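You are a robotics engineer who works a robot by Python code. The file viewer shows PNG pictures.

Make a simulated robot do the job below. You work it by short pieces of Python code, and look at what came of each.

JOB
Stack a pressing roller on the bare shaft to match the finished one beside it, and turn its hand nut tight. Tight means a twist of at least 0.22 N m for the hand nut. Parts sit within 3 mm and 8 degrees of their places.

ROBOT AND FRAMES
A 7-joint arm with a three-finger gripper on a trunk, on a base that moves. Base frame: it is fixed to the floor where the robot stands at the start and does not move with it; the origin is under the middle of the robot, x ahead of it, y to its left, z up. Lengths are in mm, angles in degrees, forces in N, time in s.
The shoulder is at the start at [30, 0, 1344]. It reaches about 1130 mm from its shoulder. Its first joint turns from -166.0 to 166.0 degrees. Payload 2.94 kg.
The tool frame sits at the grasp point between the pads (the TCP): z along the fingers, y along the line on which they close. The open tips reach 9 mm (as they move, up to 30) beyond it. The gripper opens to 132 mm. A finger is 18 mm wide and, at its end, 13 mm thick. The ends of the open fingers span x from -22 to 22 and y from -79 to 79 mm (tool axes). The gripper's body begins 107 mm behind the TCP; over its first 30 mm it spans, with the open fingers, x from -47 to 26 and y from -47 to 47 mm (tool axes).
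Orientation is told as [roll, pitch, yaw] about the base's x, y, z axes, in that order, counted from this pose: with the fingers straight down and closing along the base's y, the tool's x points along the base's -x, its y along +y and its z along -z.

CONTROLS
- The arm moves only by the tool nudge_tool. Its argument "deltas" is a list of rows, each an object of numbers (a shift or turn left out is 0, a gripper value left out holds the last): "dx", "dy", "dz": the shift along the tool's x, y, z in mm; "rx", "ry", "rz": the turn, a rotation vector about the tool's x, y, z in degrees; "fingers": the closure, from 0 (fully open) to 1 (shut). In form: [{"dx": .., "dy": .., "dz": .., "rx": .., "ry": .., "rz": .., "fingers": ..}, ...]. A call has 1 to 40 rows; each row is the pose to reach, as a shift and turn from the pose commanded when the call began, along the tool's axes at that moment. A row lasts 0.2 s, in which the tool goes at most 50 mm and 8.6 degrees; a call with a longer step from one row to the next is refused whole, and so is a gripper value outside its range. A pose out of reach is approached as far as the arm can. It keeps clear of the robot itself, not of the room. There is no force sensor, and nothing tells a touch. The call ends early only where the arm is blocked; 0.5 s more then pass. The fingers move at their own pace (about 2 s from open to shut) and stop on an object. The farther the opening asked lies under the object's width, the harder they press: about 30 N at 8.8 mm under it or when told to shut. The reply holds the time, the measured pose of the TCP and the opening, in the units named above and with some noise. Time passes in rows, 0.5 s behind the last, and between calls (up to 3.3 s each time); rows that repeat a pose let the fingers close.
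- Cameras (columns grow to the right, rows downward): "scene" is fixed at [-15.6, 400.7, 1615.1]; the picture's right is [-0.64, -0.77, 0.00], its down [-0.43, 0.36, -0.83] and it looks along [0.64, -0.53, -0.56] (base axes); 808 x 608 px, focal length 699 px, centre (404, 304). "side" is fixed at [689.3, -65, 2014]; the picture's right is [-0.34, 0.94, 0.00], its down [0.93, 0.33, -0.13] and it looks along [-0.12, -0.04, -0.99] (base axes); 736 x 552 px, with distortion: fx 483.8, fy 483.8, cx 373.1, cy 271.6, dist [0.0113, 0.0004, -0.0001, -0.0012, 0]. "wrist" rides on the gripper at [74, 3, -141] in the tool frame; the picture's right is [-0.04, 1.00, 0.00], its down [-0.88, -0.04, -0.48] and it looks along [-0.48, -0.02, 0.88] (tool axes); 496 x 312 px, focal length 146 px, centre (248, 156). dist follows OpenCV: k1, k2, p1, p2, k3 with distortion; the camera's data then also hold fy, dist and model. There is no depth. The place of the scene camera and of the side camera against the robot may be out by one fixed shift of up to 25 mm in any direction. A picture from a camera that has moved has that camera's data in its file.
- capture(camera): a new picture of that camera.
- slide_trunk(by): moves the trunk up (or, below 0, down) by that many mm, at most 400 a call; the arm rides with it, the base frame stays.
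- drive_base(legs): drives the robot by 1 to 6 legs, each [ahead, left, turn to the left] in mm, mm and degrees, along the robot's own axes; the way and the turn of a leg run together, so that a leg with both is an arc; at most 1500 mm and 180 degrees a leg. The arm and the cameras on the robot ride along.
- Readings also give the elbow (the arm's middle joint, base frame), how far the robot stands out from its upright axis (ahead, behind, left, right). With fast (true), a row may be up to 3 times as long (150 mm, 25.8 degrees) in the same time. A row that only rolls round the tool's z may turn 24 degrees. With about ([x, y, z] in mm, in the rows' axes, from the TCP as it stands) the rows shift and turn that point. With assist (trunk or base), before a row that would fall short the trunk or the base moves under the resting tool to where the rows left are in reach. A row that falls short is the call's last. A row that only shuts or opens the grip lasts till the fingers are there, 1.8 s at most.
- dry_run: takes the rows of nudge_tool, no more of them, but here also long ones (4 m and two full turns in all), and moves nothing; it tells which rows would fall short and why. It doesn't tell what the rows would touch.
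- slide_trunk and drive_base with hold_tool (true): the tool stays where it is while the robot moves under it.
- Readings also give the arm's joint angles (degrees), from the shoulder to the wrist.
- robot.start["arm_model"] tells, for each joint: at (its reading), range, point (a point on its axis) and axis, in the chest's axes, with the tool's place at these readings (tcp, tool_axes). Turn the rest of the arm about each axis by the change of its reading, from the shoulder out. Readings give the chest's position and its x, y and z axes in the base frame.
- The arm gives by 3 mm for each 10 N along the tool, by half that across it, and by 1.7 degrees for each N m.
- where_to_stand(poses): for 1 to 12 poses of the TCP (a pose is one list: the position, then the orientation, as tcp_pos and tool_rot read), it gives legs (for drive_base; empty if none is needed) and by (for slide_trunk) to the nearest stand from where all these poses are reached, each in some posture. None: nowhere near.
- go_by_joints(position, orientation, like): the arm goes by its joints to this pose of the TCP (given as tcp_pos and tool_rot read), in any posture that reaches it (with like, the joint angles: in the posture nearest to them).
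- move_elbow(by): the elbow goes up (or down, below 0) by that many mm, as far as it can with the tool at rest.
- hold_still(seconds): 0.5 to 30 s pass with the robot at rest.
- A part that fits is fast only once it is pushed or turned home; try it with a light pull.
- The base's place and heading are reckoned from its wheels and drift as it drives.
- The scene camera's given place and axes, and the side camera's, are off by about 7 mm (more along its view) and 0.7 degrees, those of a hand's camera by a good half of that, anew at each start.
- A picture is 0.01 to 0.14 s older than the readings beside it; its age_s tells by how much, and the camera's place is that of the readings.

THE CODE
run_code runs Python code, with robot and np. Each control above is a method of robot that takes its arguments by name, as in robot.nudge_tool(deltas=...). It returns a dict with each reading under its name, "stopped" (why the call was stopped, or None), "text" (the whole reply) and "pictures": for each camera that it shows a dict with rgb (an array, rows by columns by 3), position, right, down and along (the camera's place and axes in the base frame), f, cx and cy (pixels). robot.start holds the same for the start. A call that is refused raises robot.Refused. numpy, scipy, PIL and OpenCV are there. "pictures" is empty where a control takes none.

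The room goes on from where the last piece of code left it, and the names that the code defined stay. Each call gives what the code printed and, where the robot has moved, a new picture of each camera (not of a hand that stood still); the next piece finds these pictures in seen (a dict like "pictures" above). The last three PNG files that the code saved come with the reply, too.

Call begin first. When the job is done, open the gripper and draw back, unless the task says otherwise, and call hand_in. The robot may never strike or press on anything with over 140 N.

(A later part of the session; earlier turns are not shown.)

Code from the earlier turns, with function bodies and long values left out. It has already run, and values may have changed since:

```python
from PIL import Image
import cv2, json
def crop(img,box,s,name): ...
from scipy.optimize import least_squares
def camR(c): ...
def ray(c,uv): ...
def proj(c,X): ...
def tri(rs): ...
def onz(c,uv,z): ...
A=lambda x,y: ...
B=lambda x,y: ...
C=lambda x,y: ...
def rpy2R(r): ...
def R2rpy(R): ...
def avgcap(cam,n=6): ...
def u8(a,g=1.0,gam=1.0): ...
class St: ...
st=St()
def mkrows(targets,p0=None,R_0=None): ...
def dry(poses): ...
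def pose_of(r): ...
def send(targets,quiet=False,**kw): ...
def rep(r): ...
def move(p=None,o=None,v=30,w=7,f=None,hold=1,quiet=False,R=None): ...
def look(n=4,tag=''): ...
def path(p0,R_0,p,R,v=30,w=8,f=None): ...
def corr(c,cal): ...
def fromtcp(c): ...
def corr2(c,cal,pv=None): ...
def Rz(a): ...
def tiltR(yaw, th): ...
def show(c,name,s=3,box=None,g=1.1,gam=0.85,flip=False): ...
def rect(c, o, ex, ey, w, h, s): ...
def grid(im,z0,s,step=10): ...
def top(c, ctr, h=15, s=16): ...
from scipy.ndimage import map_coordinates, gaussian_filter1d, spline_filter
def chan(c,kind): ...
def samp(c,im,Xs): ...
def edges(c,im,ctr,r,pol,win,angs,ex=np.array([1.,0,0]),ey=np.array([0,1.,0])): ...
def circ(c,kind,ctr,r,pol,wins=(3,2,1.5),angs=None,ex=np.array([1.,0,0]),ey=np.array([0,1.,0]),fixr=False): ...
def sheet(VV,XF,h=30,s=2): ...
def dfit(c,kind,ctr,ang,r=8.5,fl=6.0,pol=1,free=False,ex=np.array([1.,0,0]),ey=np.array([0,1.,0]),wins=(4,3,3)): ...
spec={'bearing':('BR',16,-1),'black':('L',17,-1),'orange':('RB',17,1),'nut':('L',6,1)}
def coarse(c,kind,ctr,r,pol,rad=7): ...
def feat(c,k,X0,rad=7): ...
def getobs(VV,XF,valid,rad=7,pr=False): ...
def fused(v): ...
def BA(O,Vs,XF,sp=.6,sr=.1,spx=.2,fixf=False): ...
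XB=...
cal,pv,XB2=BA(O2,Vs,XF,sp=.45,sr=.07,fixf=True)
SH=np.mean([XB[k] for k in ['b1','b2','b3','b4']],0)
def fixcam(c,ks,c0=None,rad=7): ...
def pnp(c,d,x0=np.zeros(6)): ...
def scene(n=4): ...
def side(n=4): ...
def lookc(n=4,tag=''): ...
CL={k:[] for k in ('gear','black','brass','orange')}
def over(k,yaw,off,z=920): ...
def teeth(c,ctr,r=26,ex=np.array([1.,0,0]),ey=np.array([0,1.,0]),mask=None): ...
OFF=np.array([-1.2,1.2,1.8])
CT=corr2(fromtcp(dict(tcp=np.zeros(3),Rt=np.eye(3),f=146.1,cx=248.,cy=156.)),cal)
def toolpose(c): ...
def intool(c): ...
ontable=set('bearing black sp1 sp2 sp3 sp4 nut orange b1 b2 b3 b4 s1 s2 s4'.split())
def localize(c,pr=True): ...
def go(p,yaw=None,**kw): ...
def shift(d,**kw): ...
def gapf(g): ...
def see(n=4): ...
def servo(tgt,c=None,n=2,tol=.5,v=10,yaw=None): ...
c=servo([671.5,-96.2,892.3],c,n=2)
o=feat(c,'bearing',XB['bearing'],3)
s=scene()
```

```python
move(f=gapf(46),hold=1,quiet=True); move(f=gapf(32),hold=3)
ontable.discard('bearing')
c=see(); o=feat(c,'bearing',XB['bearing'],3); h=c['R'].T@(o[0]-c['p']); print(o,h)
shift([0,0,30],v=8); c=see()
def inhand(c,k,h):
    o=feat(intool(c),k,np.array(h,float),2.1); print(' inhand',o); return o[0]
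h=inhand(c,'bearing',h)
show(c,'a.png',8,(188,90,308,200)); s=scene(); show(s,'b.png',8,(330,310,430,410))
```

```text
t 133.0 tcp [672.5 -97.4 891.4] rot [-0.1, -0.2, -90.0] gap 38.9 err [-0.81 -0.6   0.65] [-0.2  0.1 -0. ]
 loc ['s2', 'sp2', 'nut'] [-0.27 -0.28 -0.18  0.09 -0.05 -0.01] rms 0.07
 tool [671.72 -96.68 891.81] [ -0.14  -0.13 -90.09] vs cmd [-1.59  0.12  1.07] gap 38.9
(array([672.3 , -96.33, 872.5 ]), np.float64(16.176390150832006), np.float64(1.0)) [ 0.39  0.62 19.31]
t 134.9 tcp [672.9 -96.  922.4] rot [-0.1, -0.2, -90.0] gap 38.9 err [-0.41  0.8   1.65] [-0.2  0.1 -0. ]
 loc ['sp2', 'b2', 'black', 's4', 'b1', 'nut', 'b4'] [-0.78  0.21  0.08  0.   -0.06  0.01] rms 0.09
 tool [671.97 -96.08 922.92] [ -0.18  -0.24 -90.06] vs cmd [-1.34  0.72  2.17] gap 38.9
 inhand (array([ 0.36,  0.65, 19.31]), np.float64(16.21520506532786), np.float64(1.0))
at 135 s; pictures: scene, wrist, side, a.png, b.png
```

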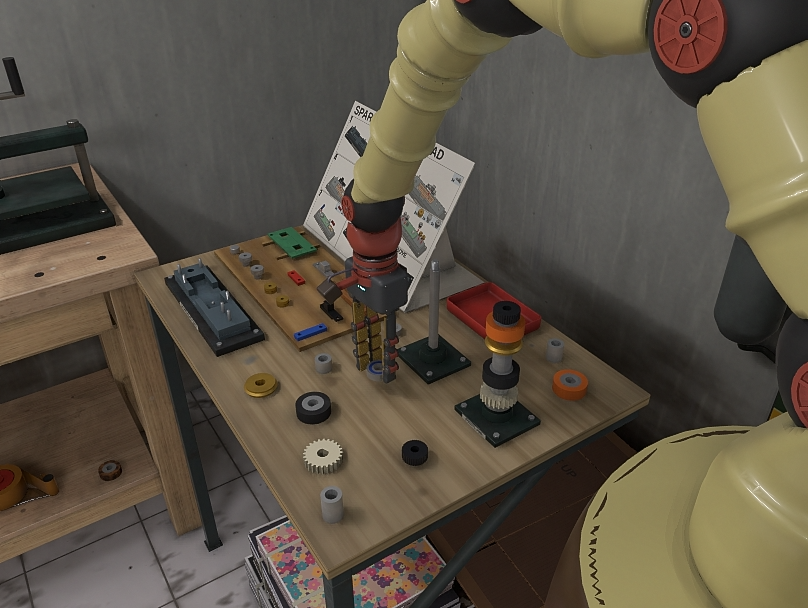

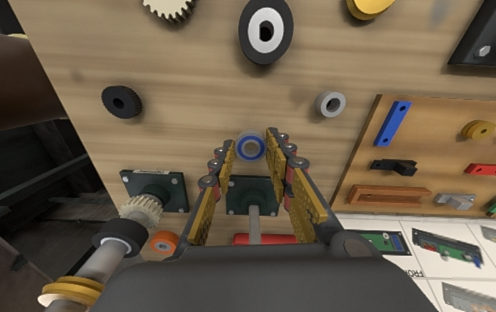

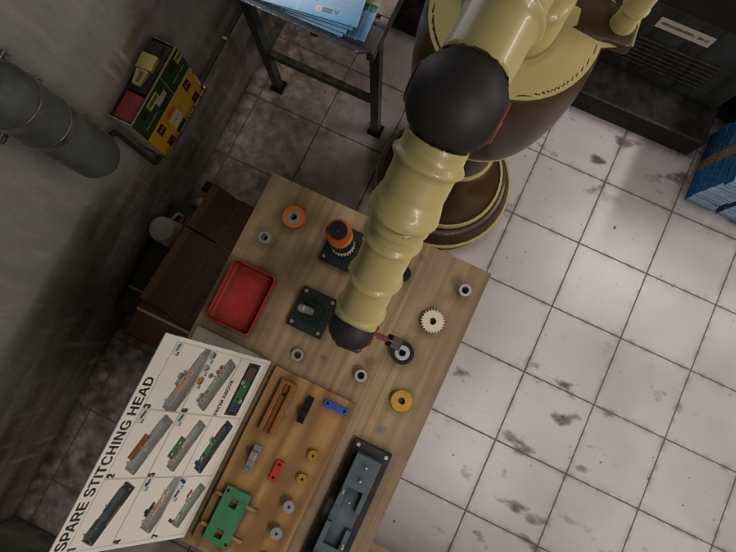

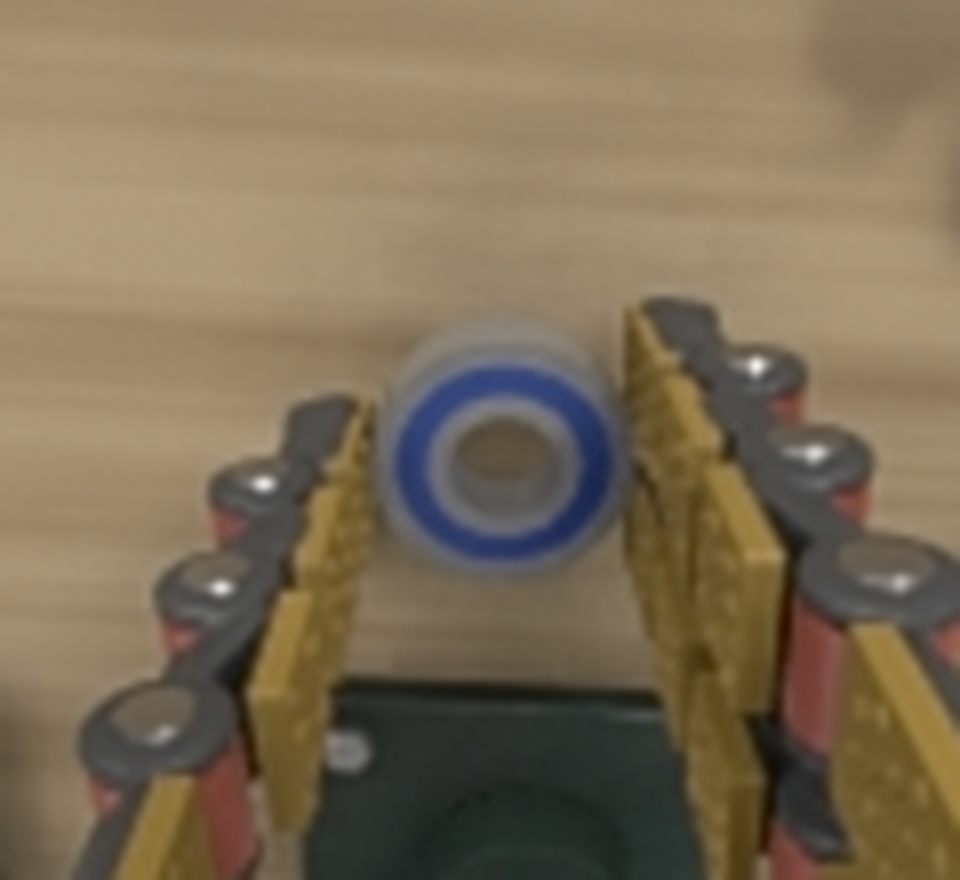

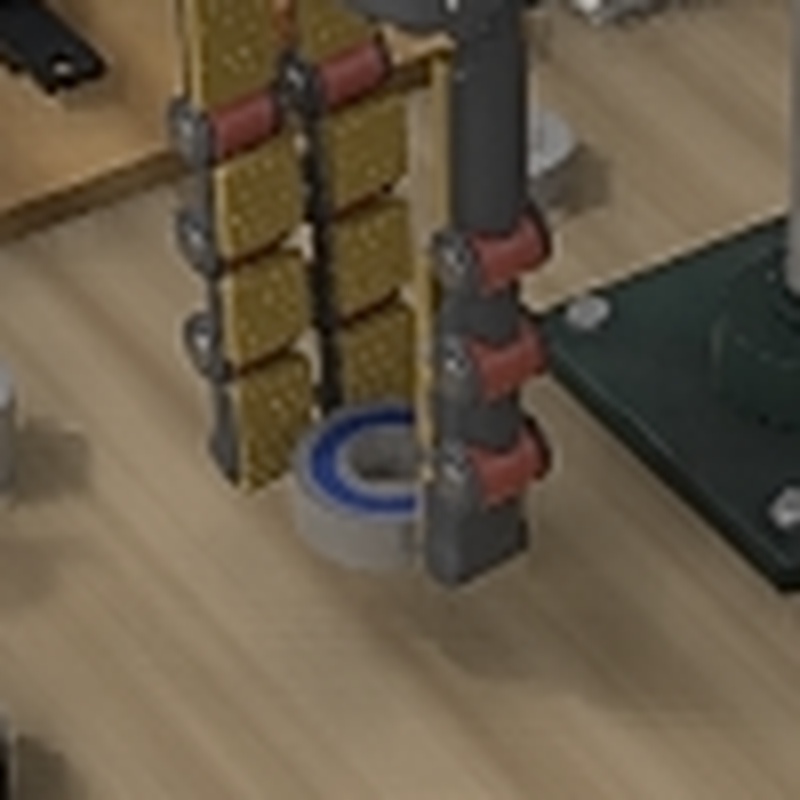

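```python
ZT=1056.5; ZS=1040.5
def tgt(h,H,zb,R=None,d=(0,0)):
    R=st.R if R is None else R
    return np.array([SH[0]+d[0],SH[1]+d[1],zb])-R@np.array([h[0],h[1],h[2]+H])
H=12.1
go([671.5,-96,1115]); go(tgt(h,H,1080),v=20); c=see()
c=servo(tgt(h,H,1061,c['R']),c,n=3,tol=.4)
def drawc(im,c,ctr,r,box,s,col,R=np.eye(3)):
    a=np.radians(np.arange(0,361,5)); uv=proj(c,np.array(ctr)+r*(np.cos(a)[:,None]*R[:,0]+np.sin(a)[:,None]*R[:,1]))
    cv2.polylines(im,[np.round(((uv-box[:2])*s-.5)*16).astype(np.int32)],False,col,1,cv2.LINE_AA,4)
def big(c,box,s,g=1.2,gam=.8):
    im=Image.fromarray(u8(c['rgb'],g,gam)).crop(box); return np.array(im.resize((im.width*s,im.height*s),Image.LANCZOS))
def check(c,h,H,r,name='a.png',over=True):
    s=scene(); pt=c['p']+c['R']@h; pb=pt+c['R'][:,2]*H; print(' part bottom',pb,'off',pb[:2]-SH[:2])
    u,v=proj(s,pt)[0]; out=[]
    for cam,box,k in ((c,(218,115,283,190),12),(s,(int(u)-32,int(v)-30,int(u)+33,int(v)+45),12)):
        im=big(cam,box,k); bx=np.array(box)
        if over:
            drawc(im,cam,pt,r,bx,k,(0,255,0)); drawc(im,cam,pt,8.2,bx,k,(0,255,0)); drawc(im,cam,pb,r,bx,k,(0,255,255))
            drawc(im,cam,[SH[0],SH[1],ZT],5.4,bx,k,(255,0,0)); drawc(im,cam,[SH[0],SH[1],ZS],8,bx,k,(255,0,0))
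        out.append(im)
    Image.fromarray(np.hstack(out)).save(name); return s
h=inhand(c,'bearing',h); s=check(c,h,H,20)
o=feat(s,'bearing',c['p']+c['R']@h,2.1); print(o, o[0]-(c['p']+c['R']@h))
```

```text
t 137.6 tcp [ 672.7  -95.1 1115.6] rot [-0.1, -0.2, -90.0] gap 38.9 err [0.  2.1 2.4] [-0.2  0.1 -0. ]
t 139.7 tcp [ 673.3 -211.1 1112.6] rot [-0.1, -0.1, -90.0] gap 38.9 err [-0.27  1.28  2.99] [-0.1  0.1 -0. ]
 loc ['b3', 's2', 'sp2', 's1', 'b2', 's4', 'sp1', 'b1', 'nut', 'b4', 'orange'] [ 0.01  0.22  0.19 -0.1  -0.04 -0.01] rms 0.1
 tool [ 672.02 -211.47 1113.31] [ -0.22  -0.21 -90.05] vs cmd [-1.55  0.91  3.7 ] gap 38.9
 loc ['b3', 's2', 'sp2', 's1', 'b2', 's4', 'sp1', 'b1', 'nut', 'b4', 'orange'] [-0.08 -0.61  0.06  0.02 -0.07 -0.05] rms 0.1
 tool [ 673.76 -211.39 1091.25] [ -0.22  -0.15 -90.06] vs cmd [-0.27  0.59  2.54] gap 38.9
 loc ['b3', 's2', 'sp2', 's1', 'b2', 's4', 'sp1', 'b1', 'nut', 'b4', 'orange'] [ 0.13  0.1  -0.19 -0.03 -0.06 -0.01] rms 0.1
 tool [ 671.79 -210.75 1093.05] [ -0.17  -0.19 -90.07] vs cmd [-0.97  0.91  3.18] gap 38.9
 loc ['b3', 's2', 'sp2', 's1', 'b2', 'b1', 'nut', 'b4', 'orange'] [ 0.12  0.13 -0.28 -0.03 -0.06 -0.03] rms 0.11
 tool [ 671.77 -210.74 1093.1 ] [ -0.18  -0.19 -90.05] vs cmd [-1.68  1.24  3.87] gap 38.9
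 inhand (array([ 0.1 ,  0.65, 19.31]), np.float64(16.389202212469787), np.float64(0.875))
 part bottom [ 672.33 -210.75 1061.69] off [-0.69  0.08]
(array([ 671.48, -211.55, 1073.79]), np.float64(17.673785883881624), np.float64(0.6111111111111112)) [-0.89 -0.85  0.  ]
at 144 s; pictures: scene, wrist, side, a.png
```

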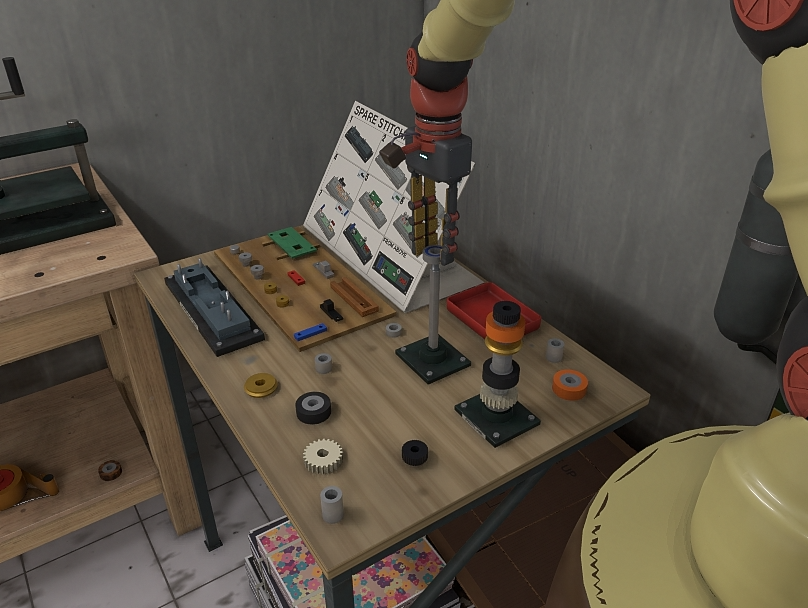

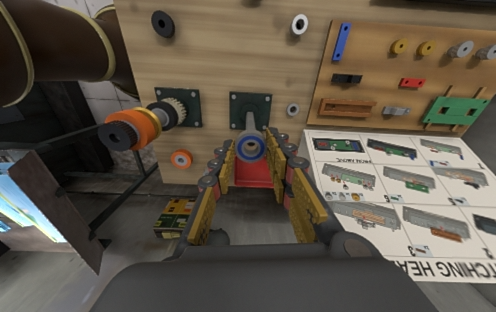

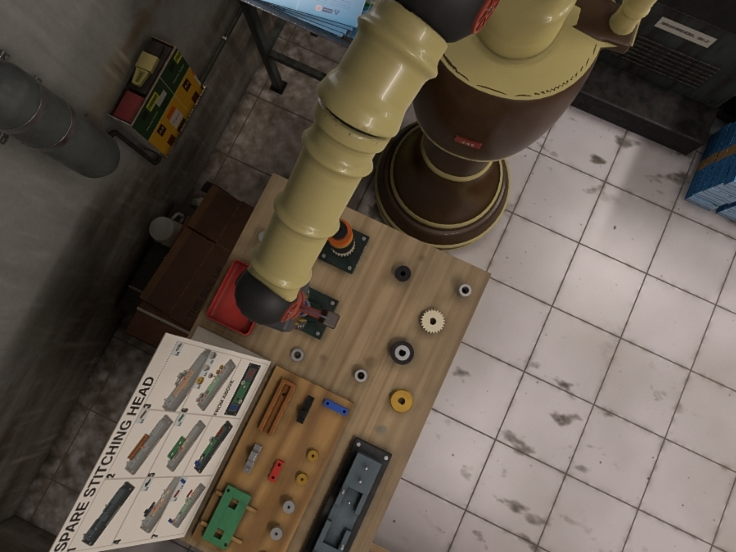

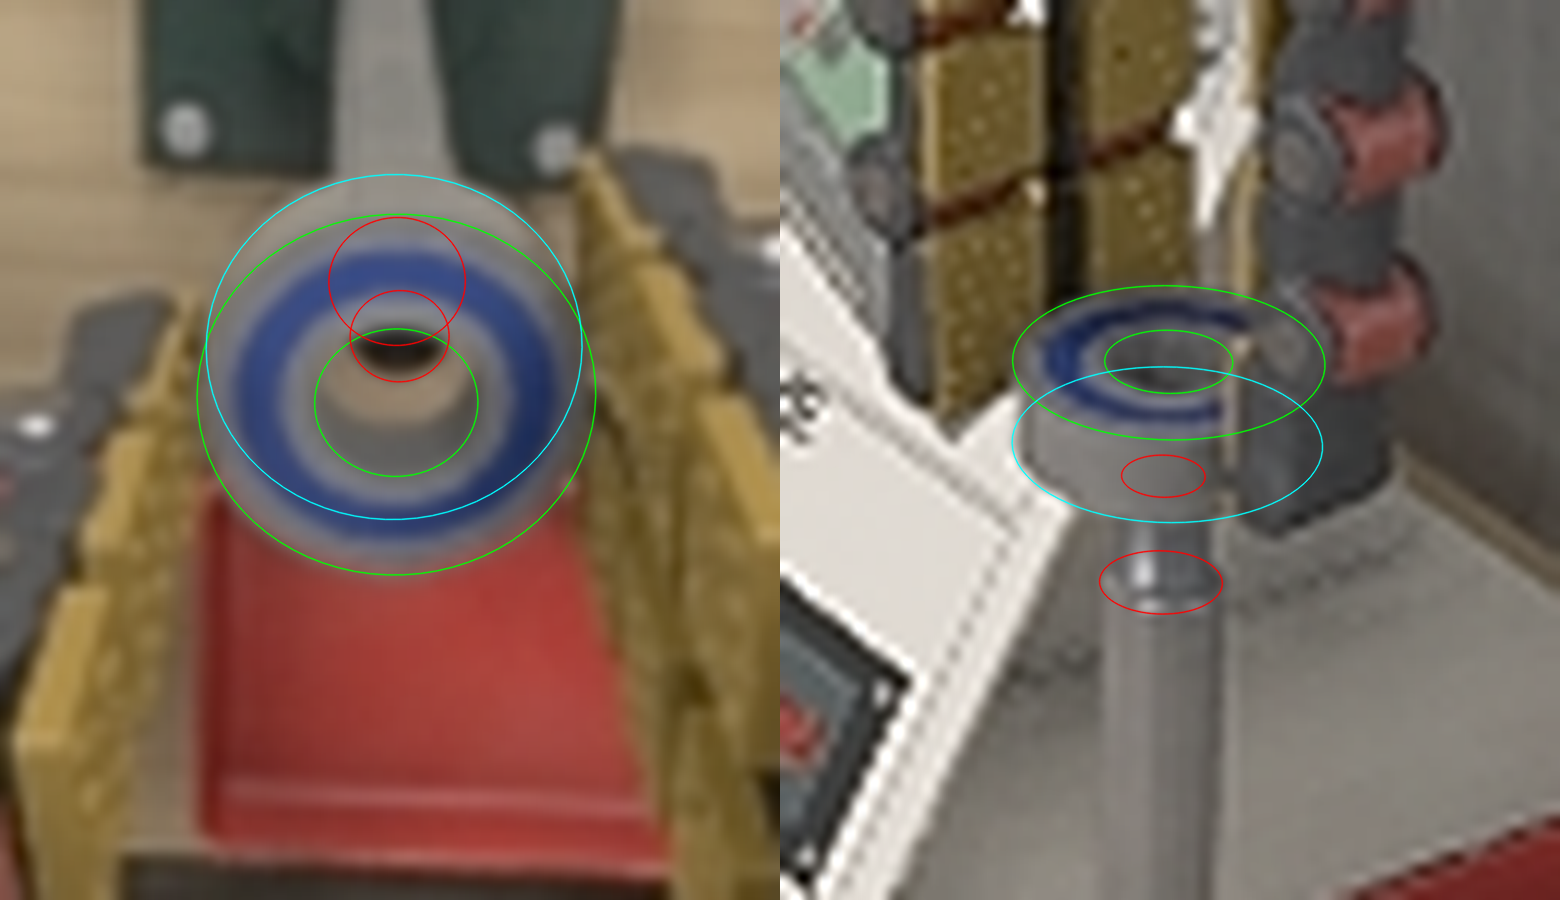

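```python
e=tgt(h,H,1043.5,c['R'])-c['p']; print(e); shift(e,v=4); c=see(); h2=inhand(c,'bearing',h); s=check(c,h,H,20)
```

```text
[  0.69  -0.08 -18.19]
t 145.2 tcp [ 672.5 -211.1 1073. ] rot [-0.1, -0.1, -90.0] gap 38.9 err [-1.64  0.96  1.96] [-0.1  0.1 -0. ]
 loc ['b3', 's2', 'sp2', 's1', 'b2', 's4', 'sp1', 'b1', 'nut', 'orange'] [ 0.23  0.36 -0.28 -0.07 -0.06 -0.01] rms 0.1
 tool [ 672.79 -211.47 1072.9 ] [ -0.22  -0.18 -90.05] vs cmd [-1.35  0.59  1.86] gap 38.9
 inhand (array([ 0.13,  0.64, 19.31]), np.float64(16.34721538877686), np.float64(0.8888888888888888))
 part bottom [ 673.32 -211.47 1041.49] off [ 0.31 -0.65]
at 146 s; pictures: scene, wrist, side, a.png
```

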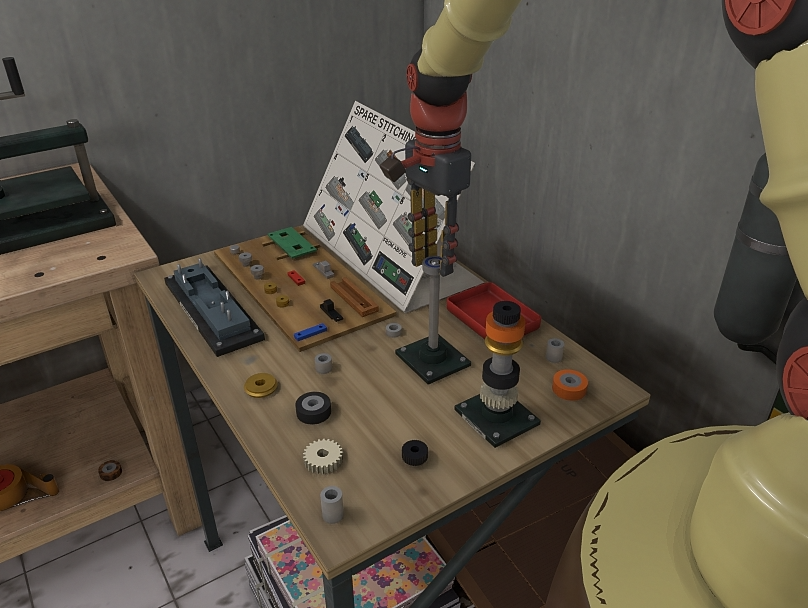

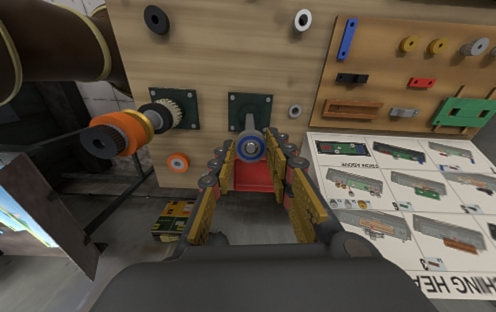

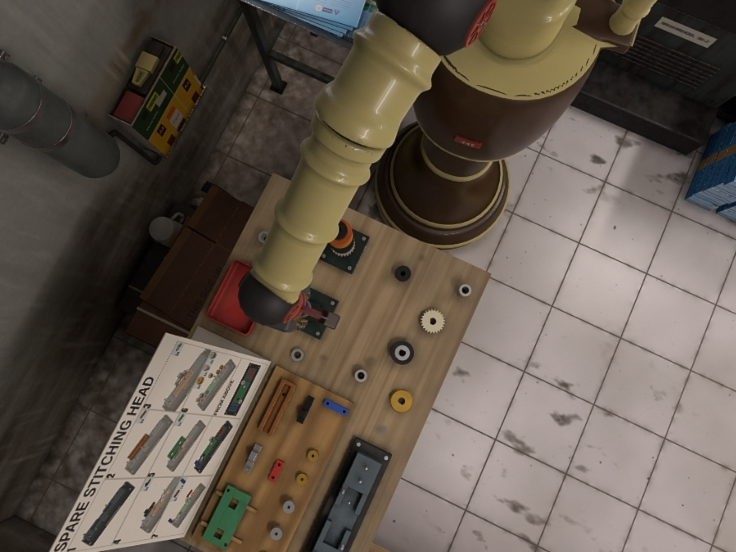

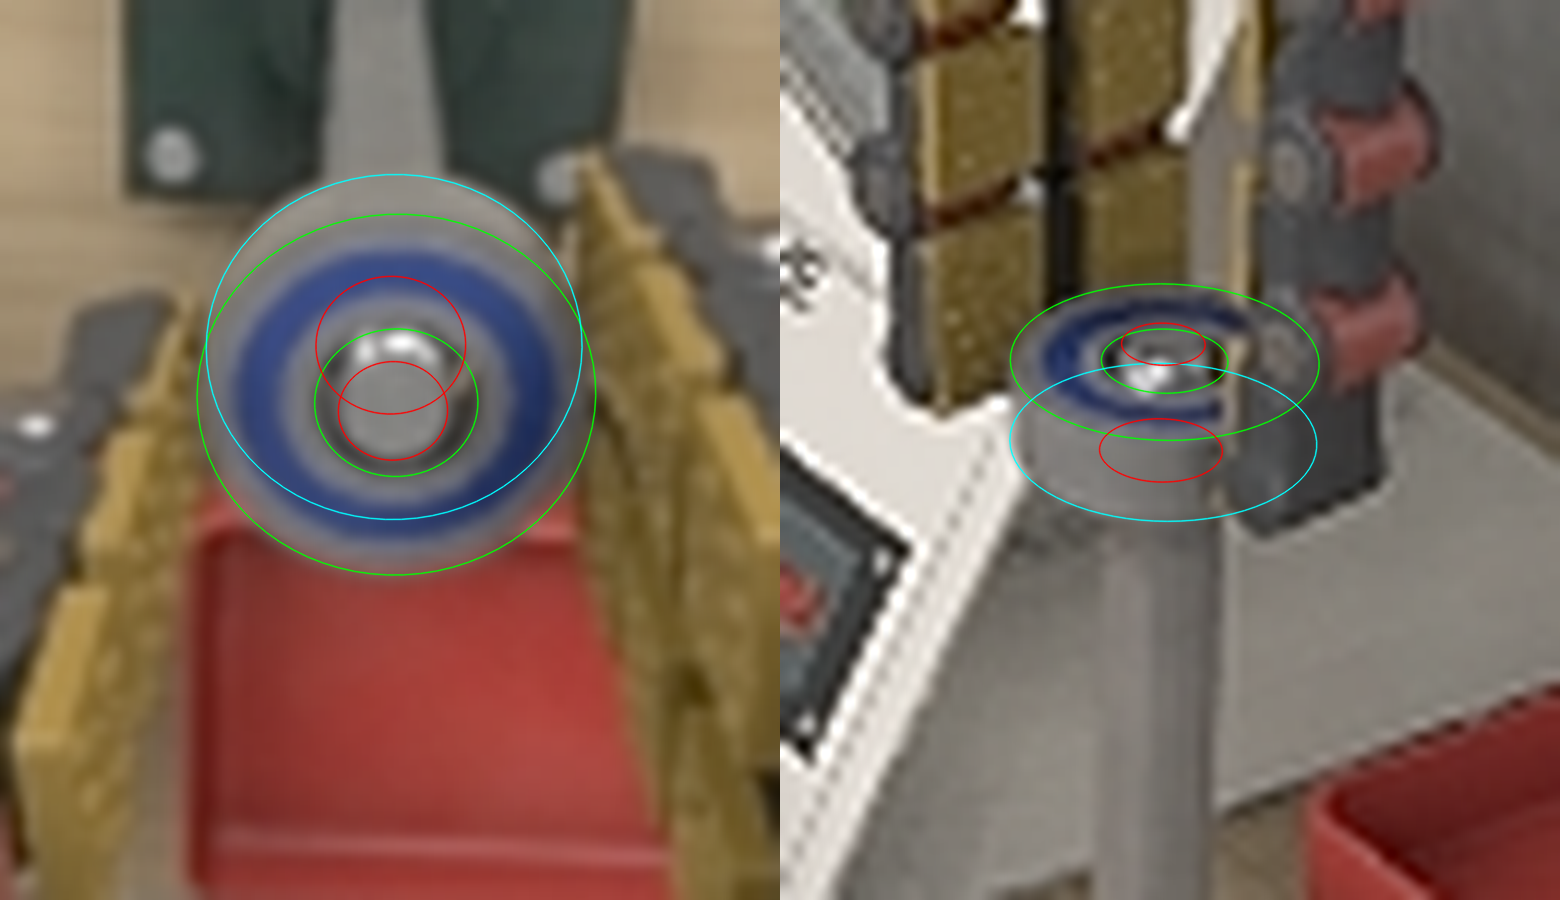

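```python
shift([-.3,.6,0],quiet=True,hold=0); shift([0,0,-4],v=1); c=see(); h2=inhand(c,'bearing',h); s=check(c,h,H,20)
```

```text
t 147.6 tcp [ 672.  -209.6 1069. ] rot [-0.1, -0.2, -90.0] gap 38.9 err [-1.84  1.86  1.96] [-0.2  0.1 -0. ]
 loc ['b3', 's2', 'sp2', 's1', 'b2', 's4', 'b1', 'nut', 'orange'] [ 0.32  0.57 -0.01 -0.02 -0.03  0.03] rms 0.14
 tool [ 672.19 -210.53 1069.54] [ -0.12  -0.29 -90.06] vs cmd [-1.65  0.92  2.49] gap 38.9
 inhand (array([ 0.17,  0.6 , 19.31]), np.float64(16.38028282656564), np.float64(0.8472222222222222))
 part bottom [ 672.77 -210.6  1038.13] off [-0.24  0.22]
at 148 s; pictures: scene, wrist, side, a.png
```

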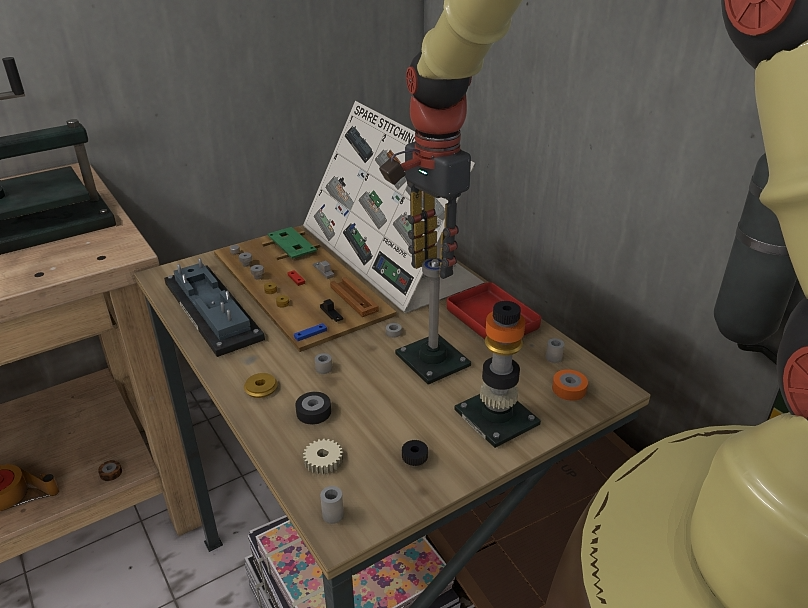

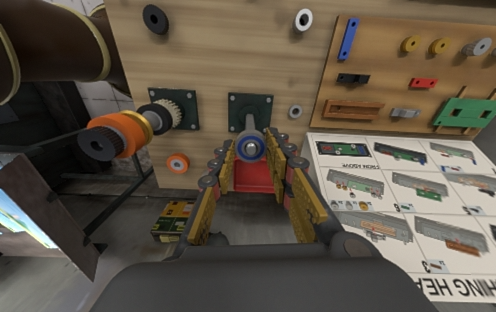

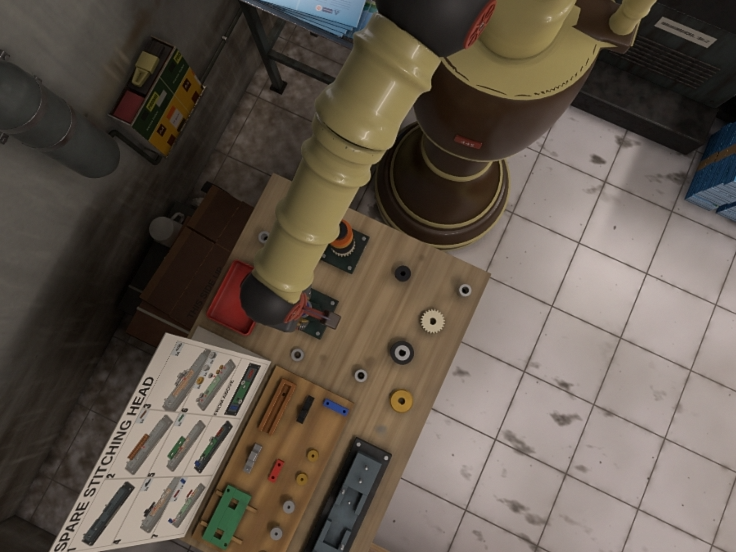

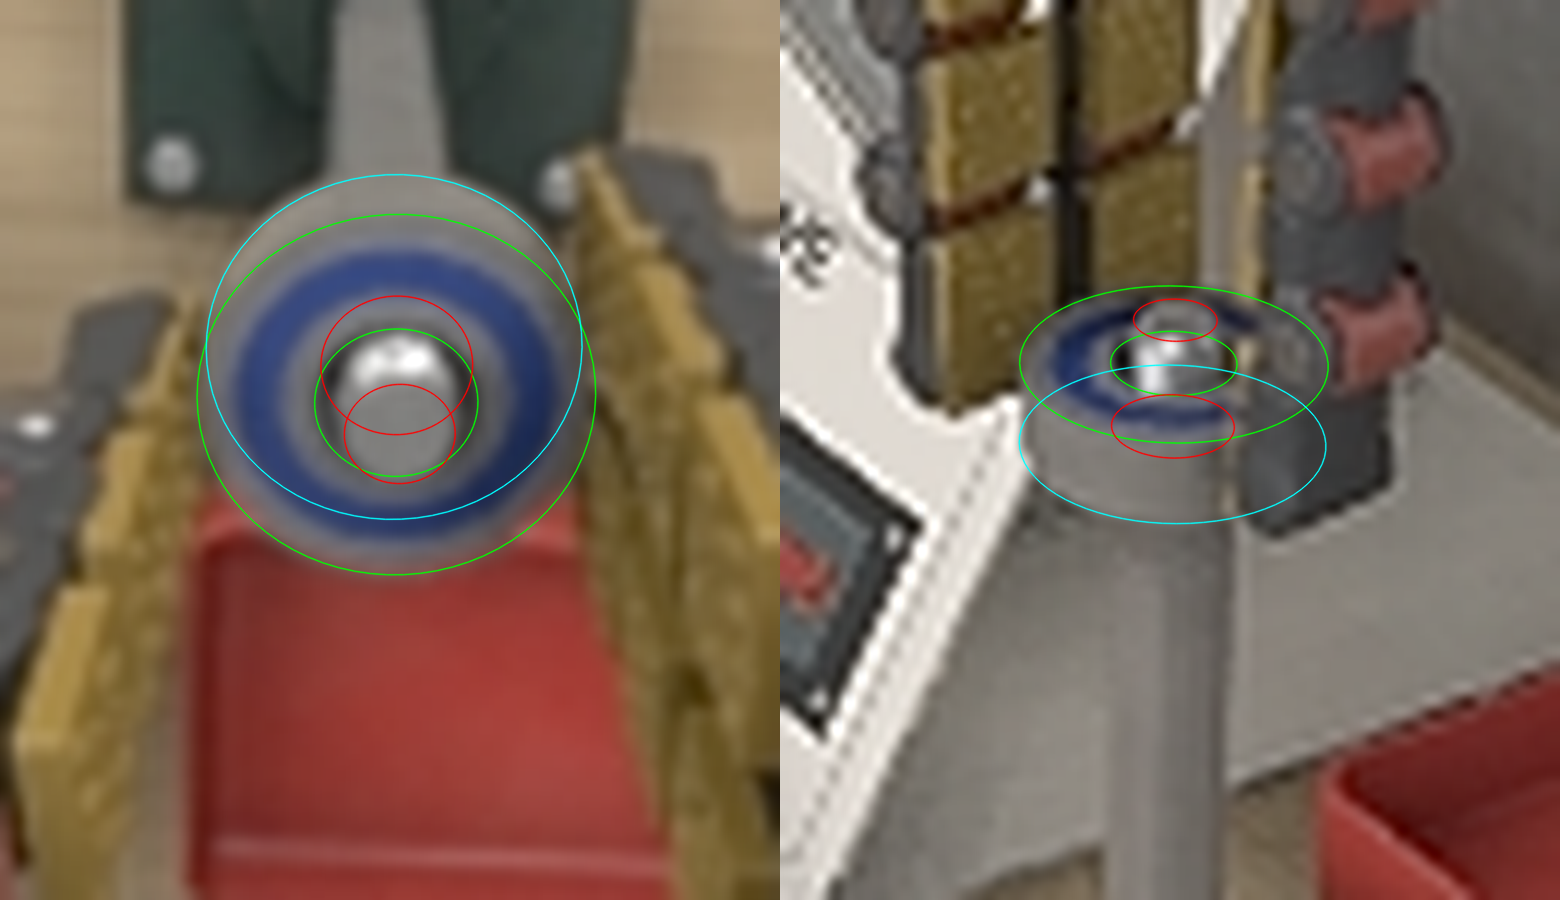

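```python
def slide(ztcp,step=8,lim=3.0,base=2.0):
    while True:
        z=st.p[2]+base
        if z<=ztcp+.01: return True
        d=min(step,z-ztcp); r=shift([0,0,-d],v=4,quiet=True,hold=0)
        e=np.array(r['tcp_pos'])-st.p; print('  z',r['tcp_pos'][2],'err',e,r['tool_rot'])
        if r['stopped'] or e[2]-base>lim: print('  RESIST'); return False
slide(1059,5) and slide(958,10)
c=see(); s=check(c,h,H,20,over=False)
```

```text
z 1063.7 err [-0.54  1.36  1.66] [-0.2, -0.3, -90.1]
  z 1059.0 err [-1.04  0.16  1.96] [-0.2, -0.2, -90.0]
  z 1059.0 err [-1.04  0.16  2.  ] [-0.1, -0.2, -90.0]
  z 1050.3 err [-0.94  0.16  3.3 ] [0.0, -0.3, -90.1]
  z 1040.4 err [-1.84  0.26  3.4 ] [-0.2, -0.2, -90.0]
  z 1029.4 err [-1.74  0.46  2.4 ] [-0.1, -0.2, -90.0]
  z 1017.7 err [-0.74  1.36  0.7 ] [-0.1, -0.2, -90.0]
  z 1008.3 err [-1.44 -0.04  1.3 ] [-0.1, -0.1, -90.0]
  z 998.3 err [-0.94  0.76  1.3 ] [-0.1, -0.1, -90.0]
  z 989.4 err [0.26 0.76 2.4 ] [-0.2, -0.1, -90.0]
  z 979.2 err [-1.04  1.56  2.2 ] [-0.1, -0.2, -90.0]
  z 968.4 err [-1.84 -0.84  1.4 ] [-0.1, -0.3, -90.1]
  z 958.7 err [-0.24  1.36  1.7 ] [-0.2, -0.3, -90.1]
  z 959.3 err [-2.04  0.96  3.3 ] [-0.1, -0.2, -90.0]
 loc ['b3', 's2', 's1', 's4', 'sp1', 'b1', 'orange'] [ 0.23 -0.28  0.45  0.03  0.   -0.07] rms 0.08
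 tool [ 672.3  -210.71  957.95] [ -0.12  -0.2  -90.01] vs cmd [-1.54  0.74  1.95] gap 38.9
 part bottom [ 672.88 -210.73  926.54] off [-0.13  0.1 ]
at 161 s; pictures: scene, wrist, side, a.png
```

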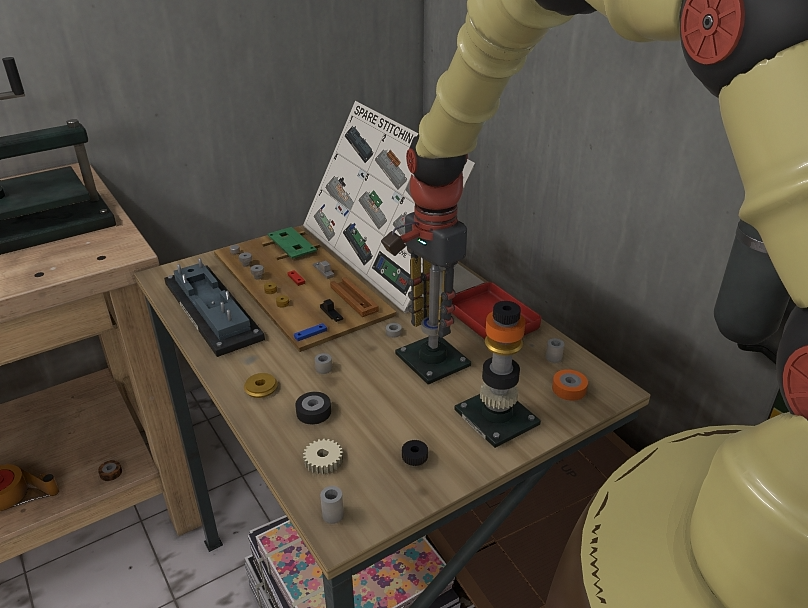

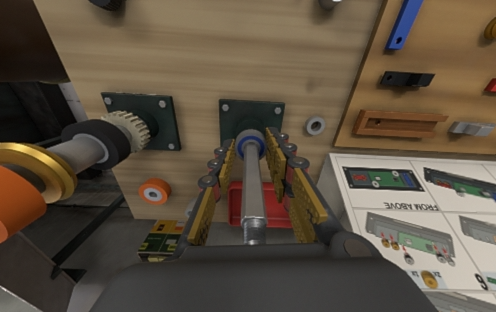

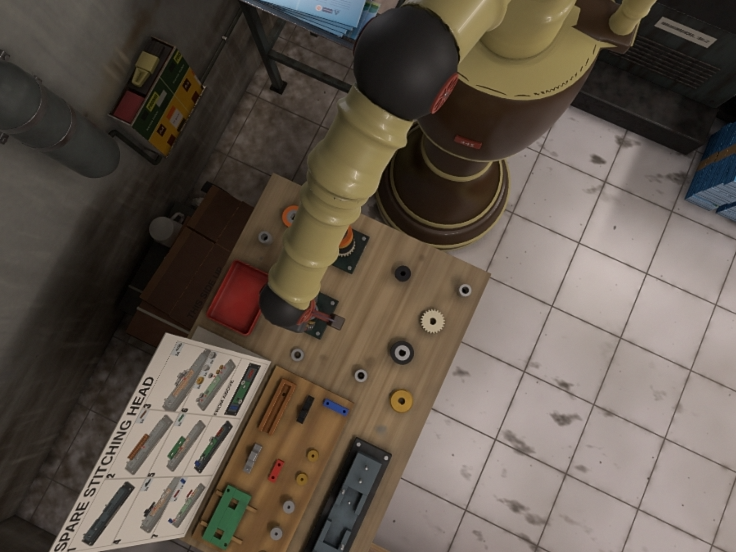

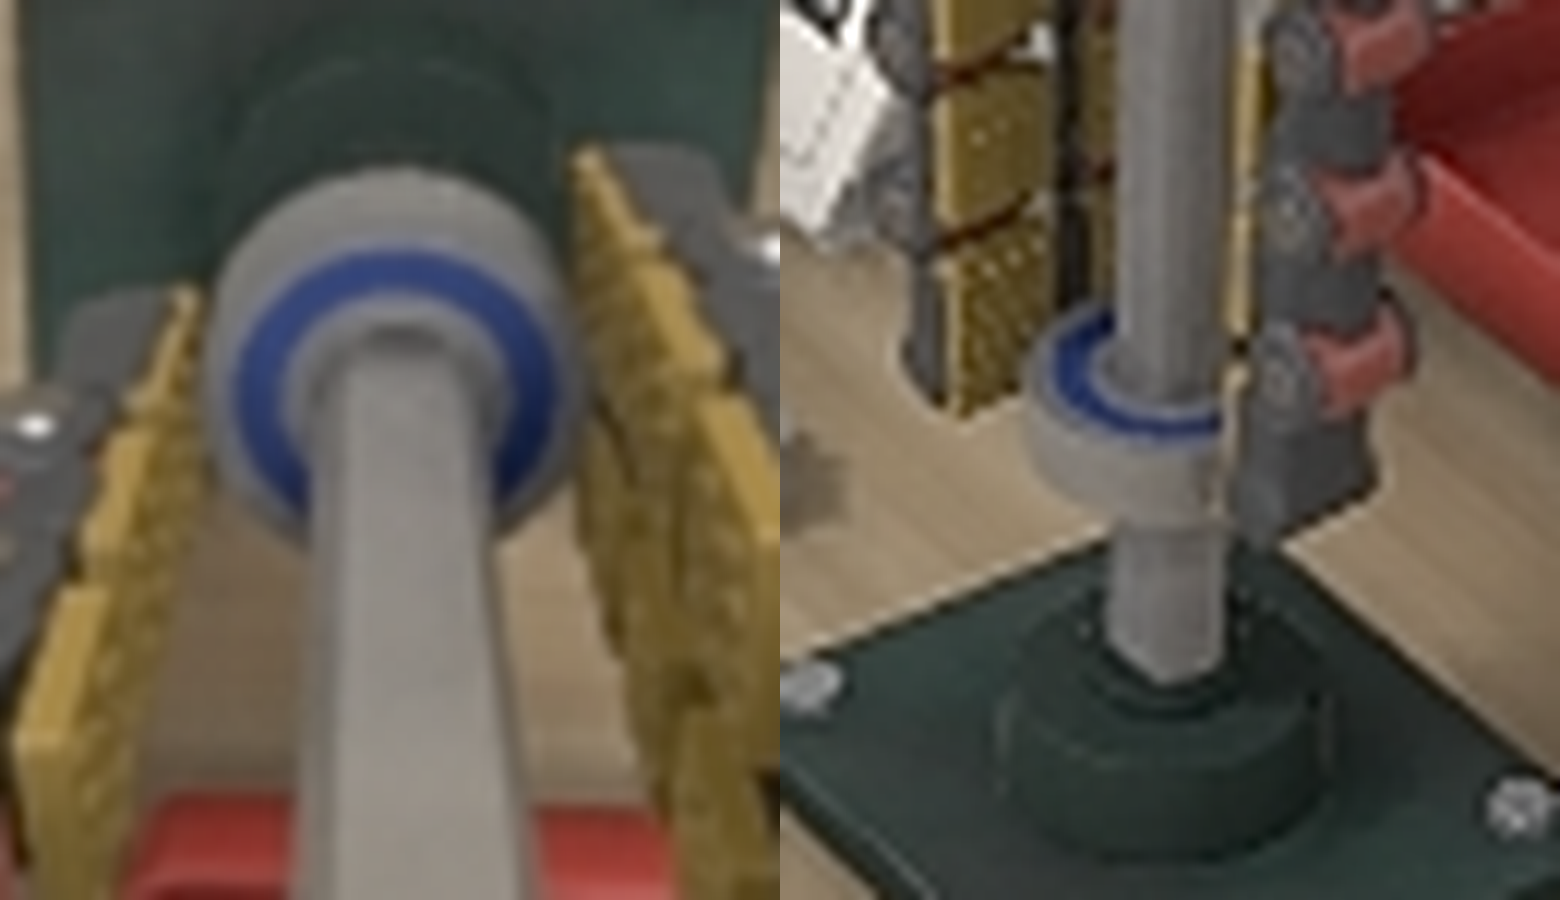

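```python
move(f=gapf(42),hold=3); move(f=gapf(75),hold=2); c=see()
def height(cams,k,z0,r=None):
    rs=[]
    for cc in cams:
        o=feat(cc,k,np.array([SH[0],SH[1],z0]),2.1); print('  ',o); rs.append(o[0])
    return rs
s=scene(); 
def seat(c,s,z,r,name='a.png',r2=None):
    out=[]; pt=np.array([SH[0],SH[1],z])
    for cam in (c,s):
        u,v=proj(cam,pt)[0]; box=(int(u)-32,int(v)-35,int(u)+33,int(v)+40); im=big(cam,box,12)
        drawc(im,cam,pt,r,np.array(box),12,(0,255,0))
        if r2: drawc(im,cam,pt,r2,np.array(box),12,(0,255,0))
        out.append(im)
    Image.fromarray(np.hstack(out)).save(name)
seat(c,s,900,20,r2=16.2)
shift([0,0,150],v=25)
```

```text
t 161.5 tcp [ 672.9 -210.7  958. ] rot [-0.2, -0.2, -90.0] gap 41.9 err [-0.94  0.76  2.  ] [-0.2  0.2 -0. ]
t 162.9 tcp [ 673.4 -211.1  958.1] rot [-0.2, -0.1, -90.0] gap 75.1 err [-0.44  0.36  2.1 ] [-0.1  0.2 -0. ]
 loc ['b3', 's2', 's1', 's4', 'sp1', 'b1', 'b4', 'orange'] [ 0.03 -0.34  0.08  0.04 -0.09 -0.08] rms 0.11
 tool [ 673.08 -210.16  957.94] [ -0.3   -0.06 -90.05] vs cmd [-0.76  1.3   1.94] gap 75.1
t 165.3 tcp [ 673.5 -210.6 1107.8] rot [-0.4, -0.1, -90.0] gap 75.1 err [-0.34  0.86  1.8 ] [-0.1  0.4 -0. ]
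at 165 s; pictures: scene, wrist, side, a.png
```

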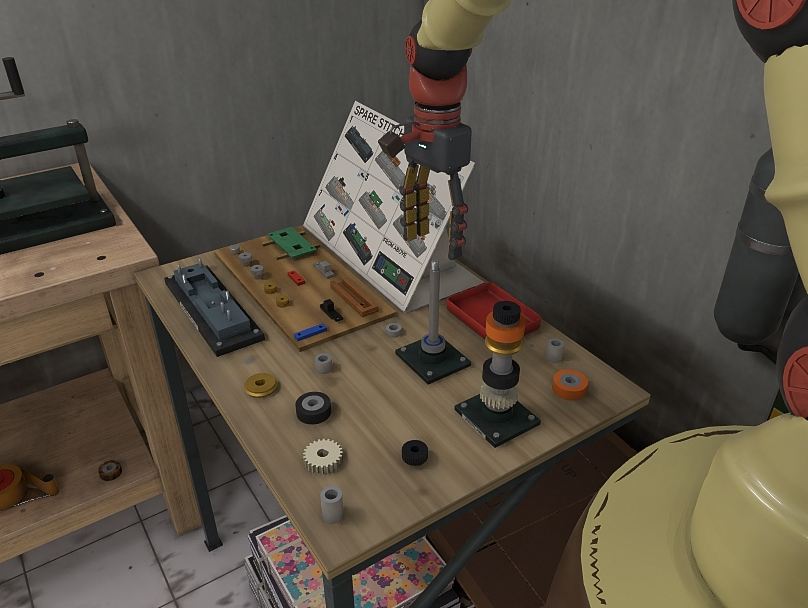

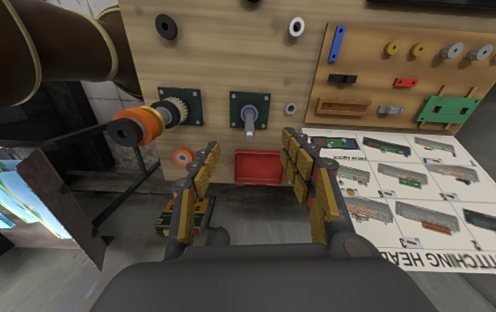

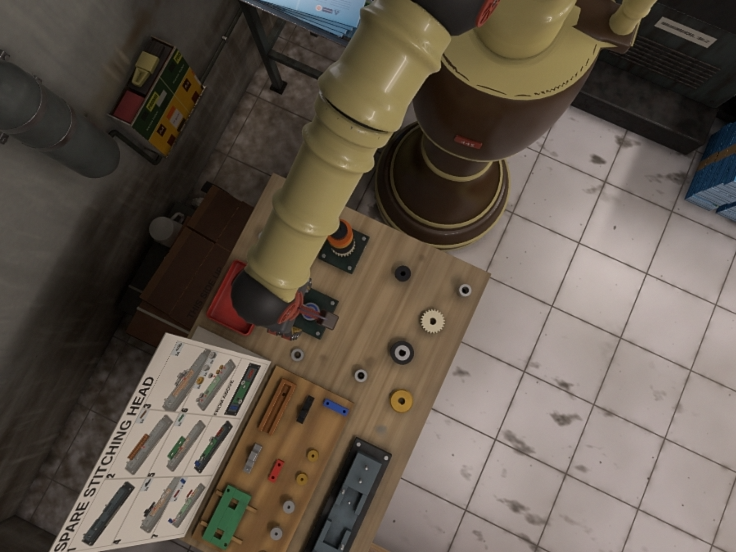

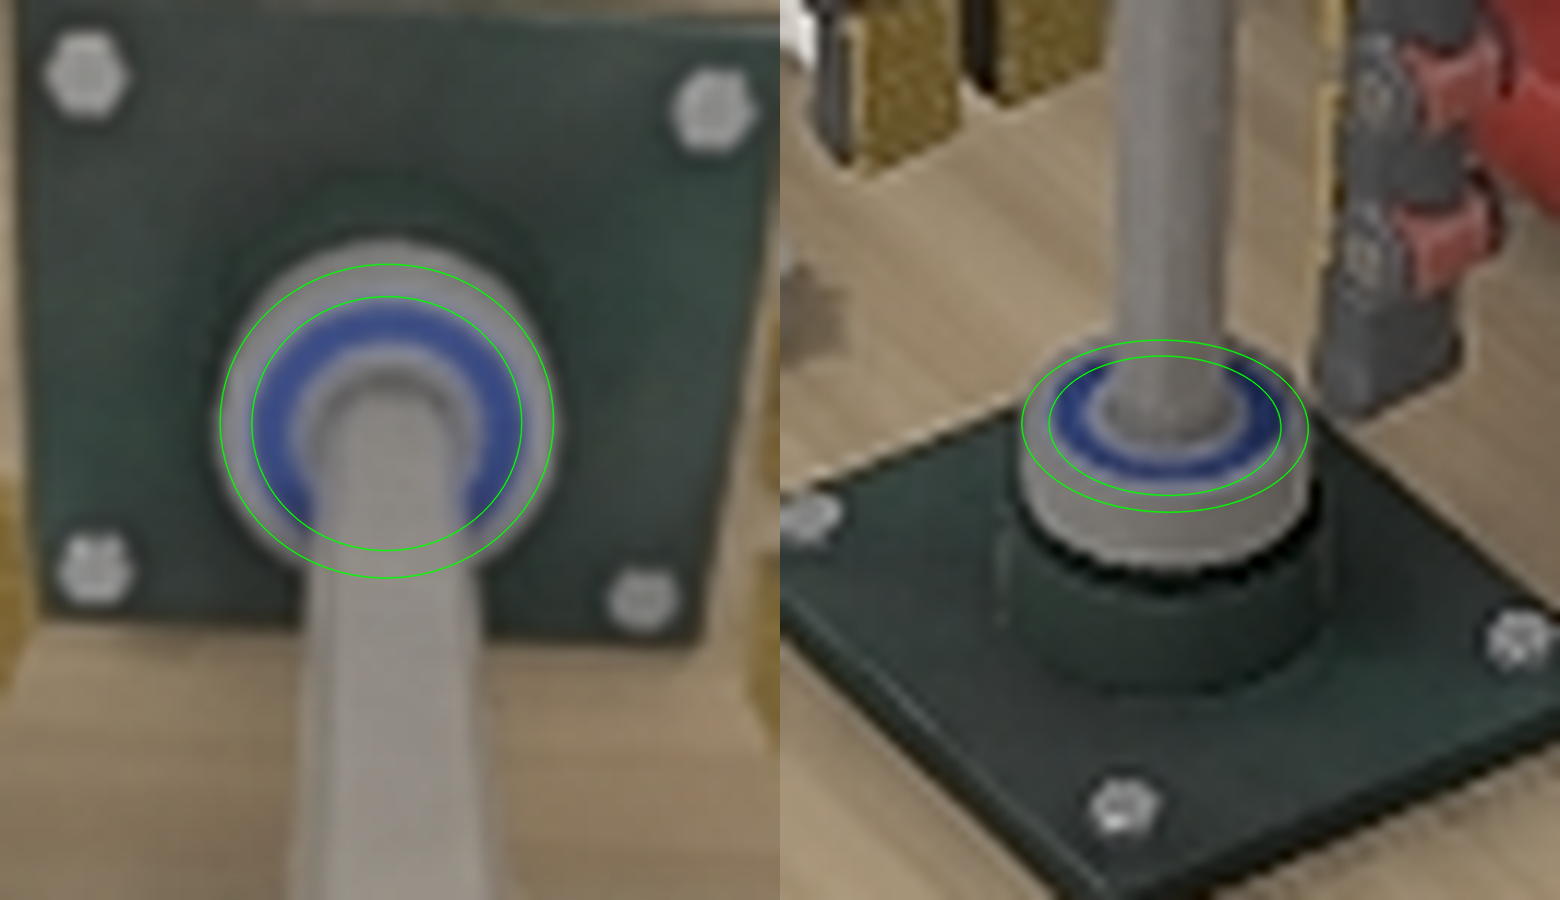

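```python
def turn_to(p,yaw,f=None,v=30):
    y0=R2rpy(st.R)[2]; p0=st.p.copy(); p1=np.array(p,float)-OFF
    n=int(np.ceil(max(abs(yaw-y0)/8,np.linalg.norm(p1-p0)/v,1)))
    T=[(p0+(p1-p0)*k/n,rpy2R([0,0,y0+(yaw-y0)*k/n]),f) for k in range(1,n+1)]
    return send(T+[T[-1]])
def gearfit(c,ctr,a0,ex=np.array([1.,0,0]),ey=np.array([0,1.,0])):
    o=dfit(c,'L',ctr,a0,r=8,fl=6,ex=ex,ey=ey,wins=(3,2.5,2.5)); return o
FL=84.0
turn_to([640,-60,1110],-90,f=gapf(80)); turn_to([600.2,61.4,1000],115); go([600.2,61.4,915],v=20)
c=see(); o=gearfit(c,XB['gear'],-71); print(o,teeth(c,o[0]))
c=servo([600.2,61.4,897],c,n=1); c=servo([600.2,61.4,892.3],c,n=1,tol=.7)
o=gearfit(c,XB['gear'],-71); print(o,teeth(c,o[0]),c['R'].T@(o[0]-c['p']))
show(c,'a.png',8,(188,90,308,200))
```

```text
t 167.6 tcp [ 640.5  -58.9 1112. ] rot [0.1, 0.0, -90.0] gap 79.9 err [-0.7  2.3  3.8] [ 0.  -0.1 -0. ]
t 173.8 tcp [ 600.2   60.  1001.3] rot [0.2, 0.2, 114.9] gap 79.9 err [-1.2 -0.2  3.1] [-0.27  0.1  -0.1 ]
t 175.6 tcp [600.5  61.9 914.4] rot [0.2, 0.2, 114.9] gap 79.9 err [-0.9  1.7  1.2] [-0.27  0.1  -0.1 ]
 loc ['black', 'nut'] [-0.08  0.27  0.3  -0.02  0.   -0.03] rms 0.02
 tool [600.13  62.46 914.51] [  0.2    0.18 114.88] vs cmd [-1.27  2.26  1.31] gap 79.9
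(array([600.25,  61.23, 875.3 ]), np.float64(-71.67216325116647), 8, 6, np.float64(0.9888888888888889)) 8.332663037244952
 loc ['sp4', 'black', 'nut'] [-0.26  0.43  0.48  0.01 -0.04 -0.01] rms 0.05
 tool [600.03  60.16 896.93] [  0.16   0.17 114.89] vs cmd [-1.44  1.02  1.24] gap 79.9
 loc ['sp4', 'black', 'nut'] [0.37 0.1  0.66 0.02 0.01 0.  ] rms 0.03
 tool [600.47  61.29 892.04] [  0.16   0.16 114.89] vs cmd [-1.17  0.92  0.98] gap 79.9
(array([600.18,  61.37, 875.3 ]), np.float64(-68.58383502222131), 8, 6, np.float64(1.0)) 8.356205806036765 [-0.24  0.18 16.74]
at 179 s; pictures: scene, wrist, side, a.png
```

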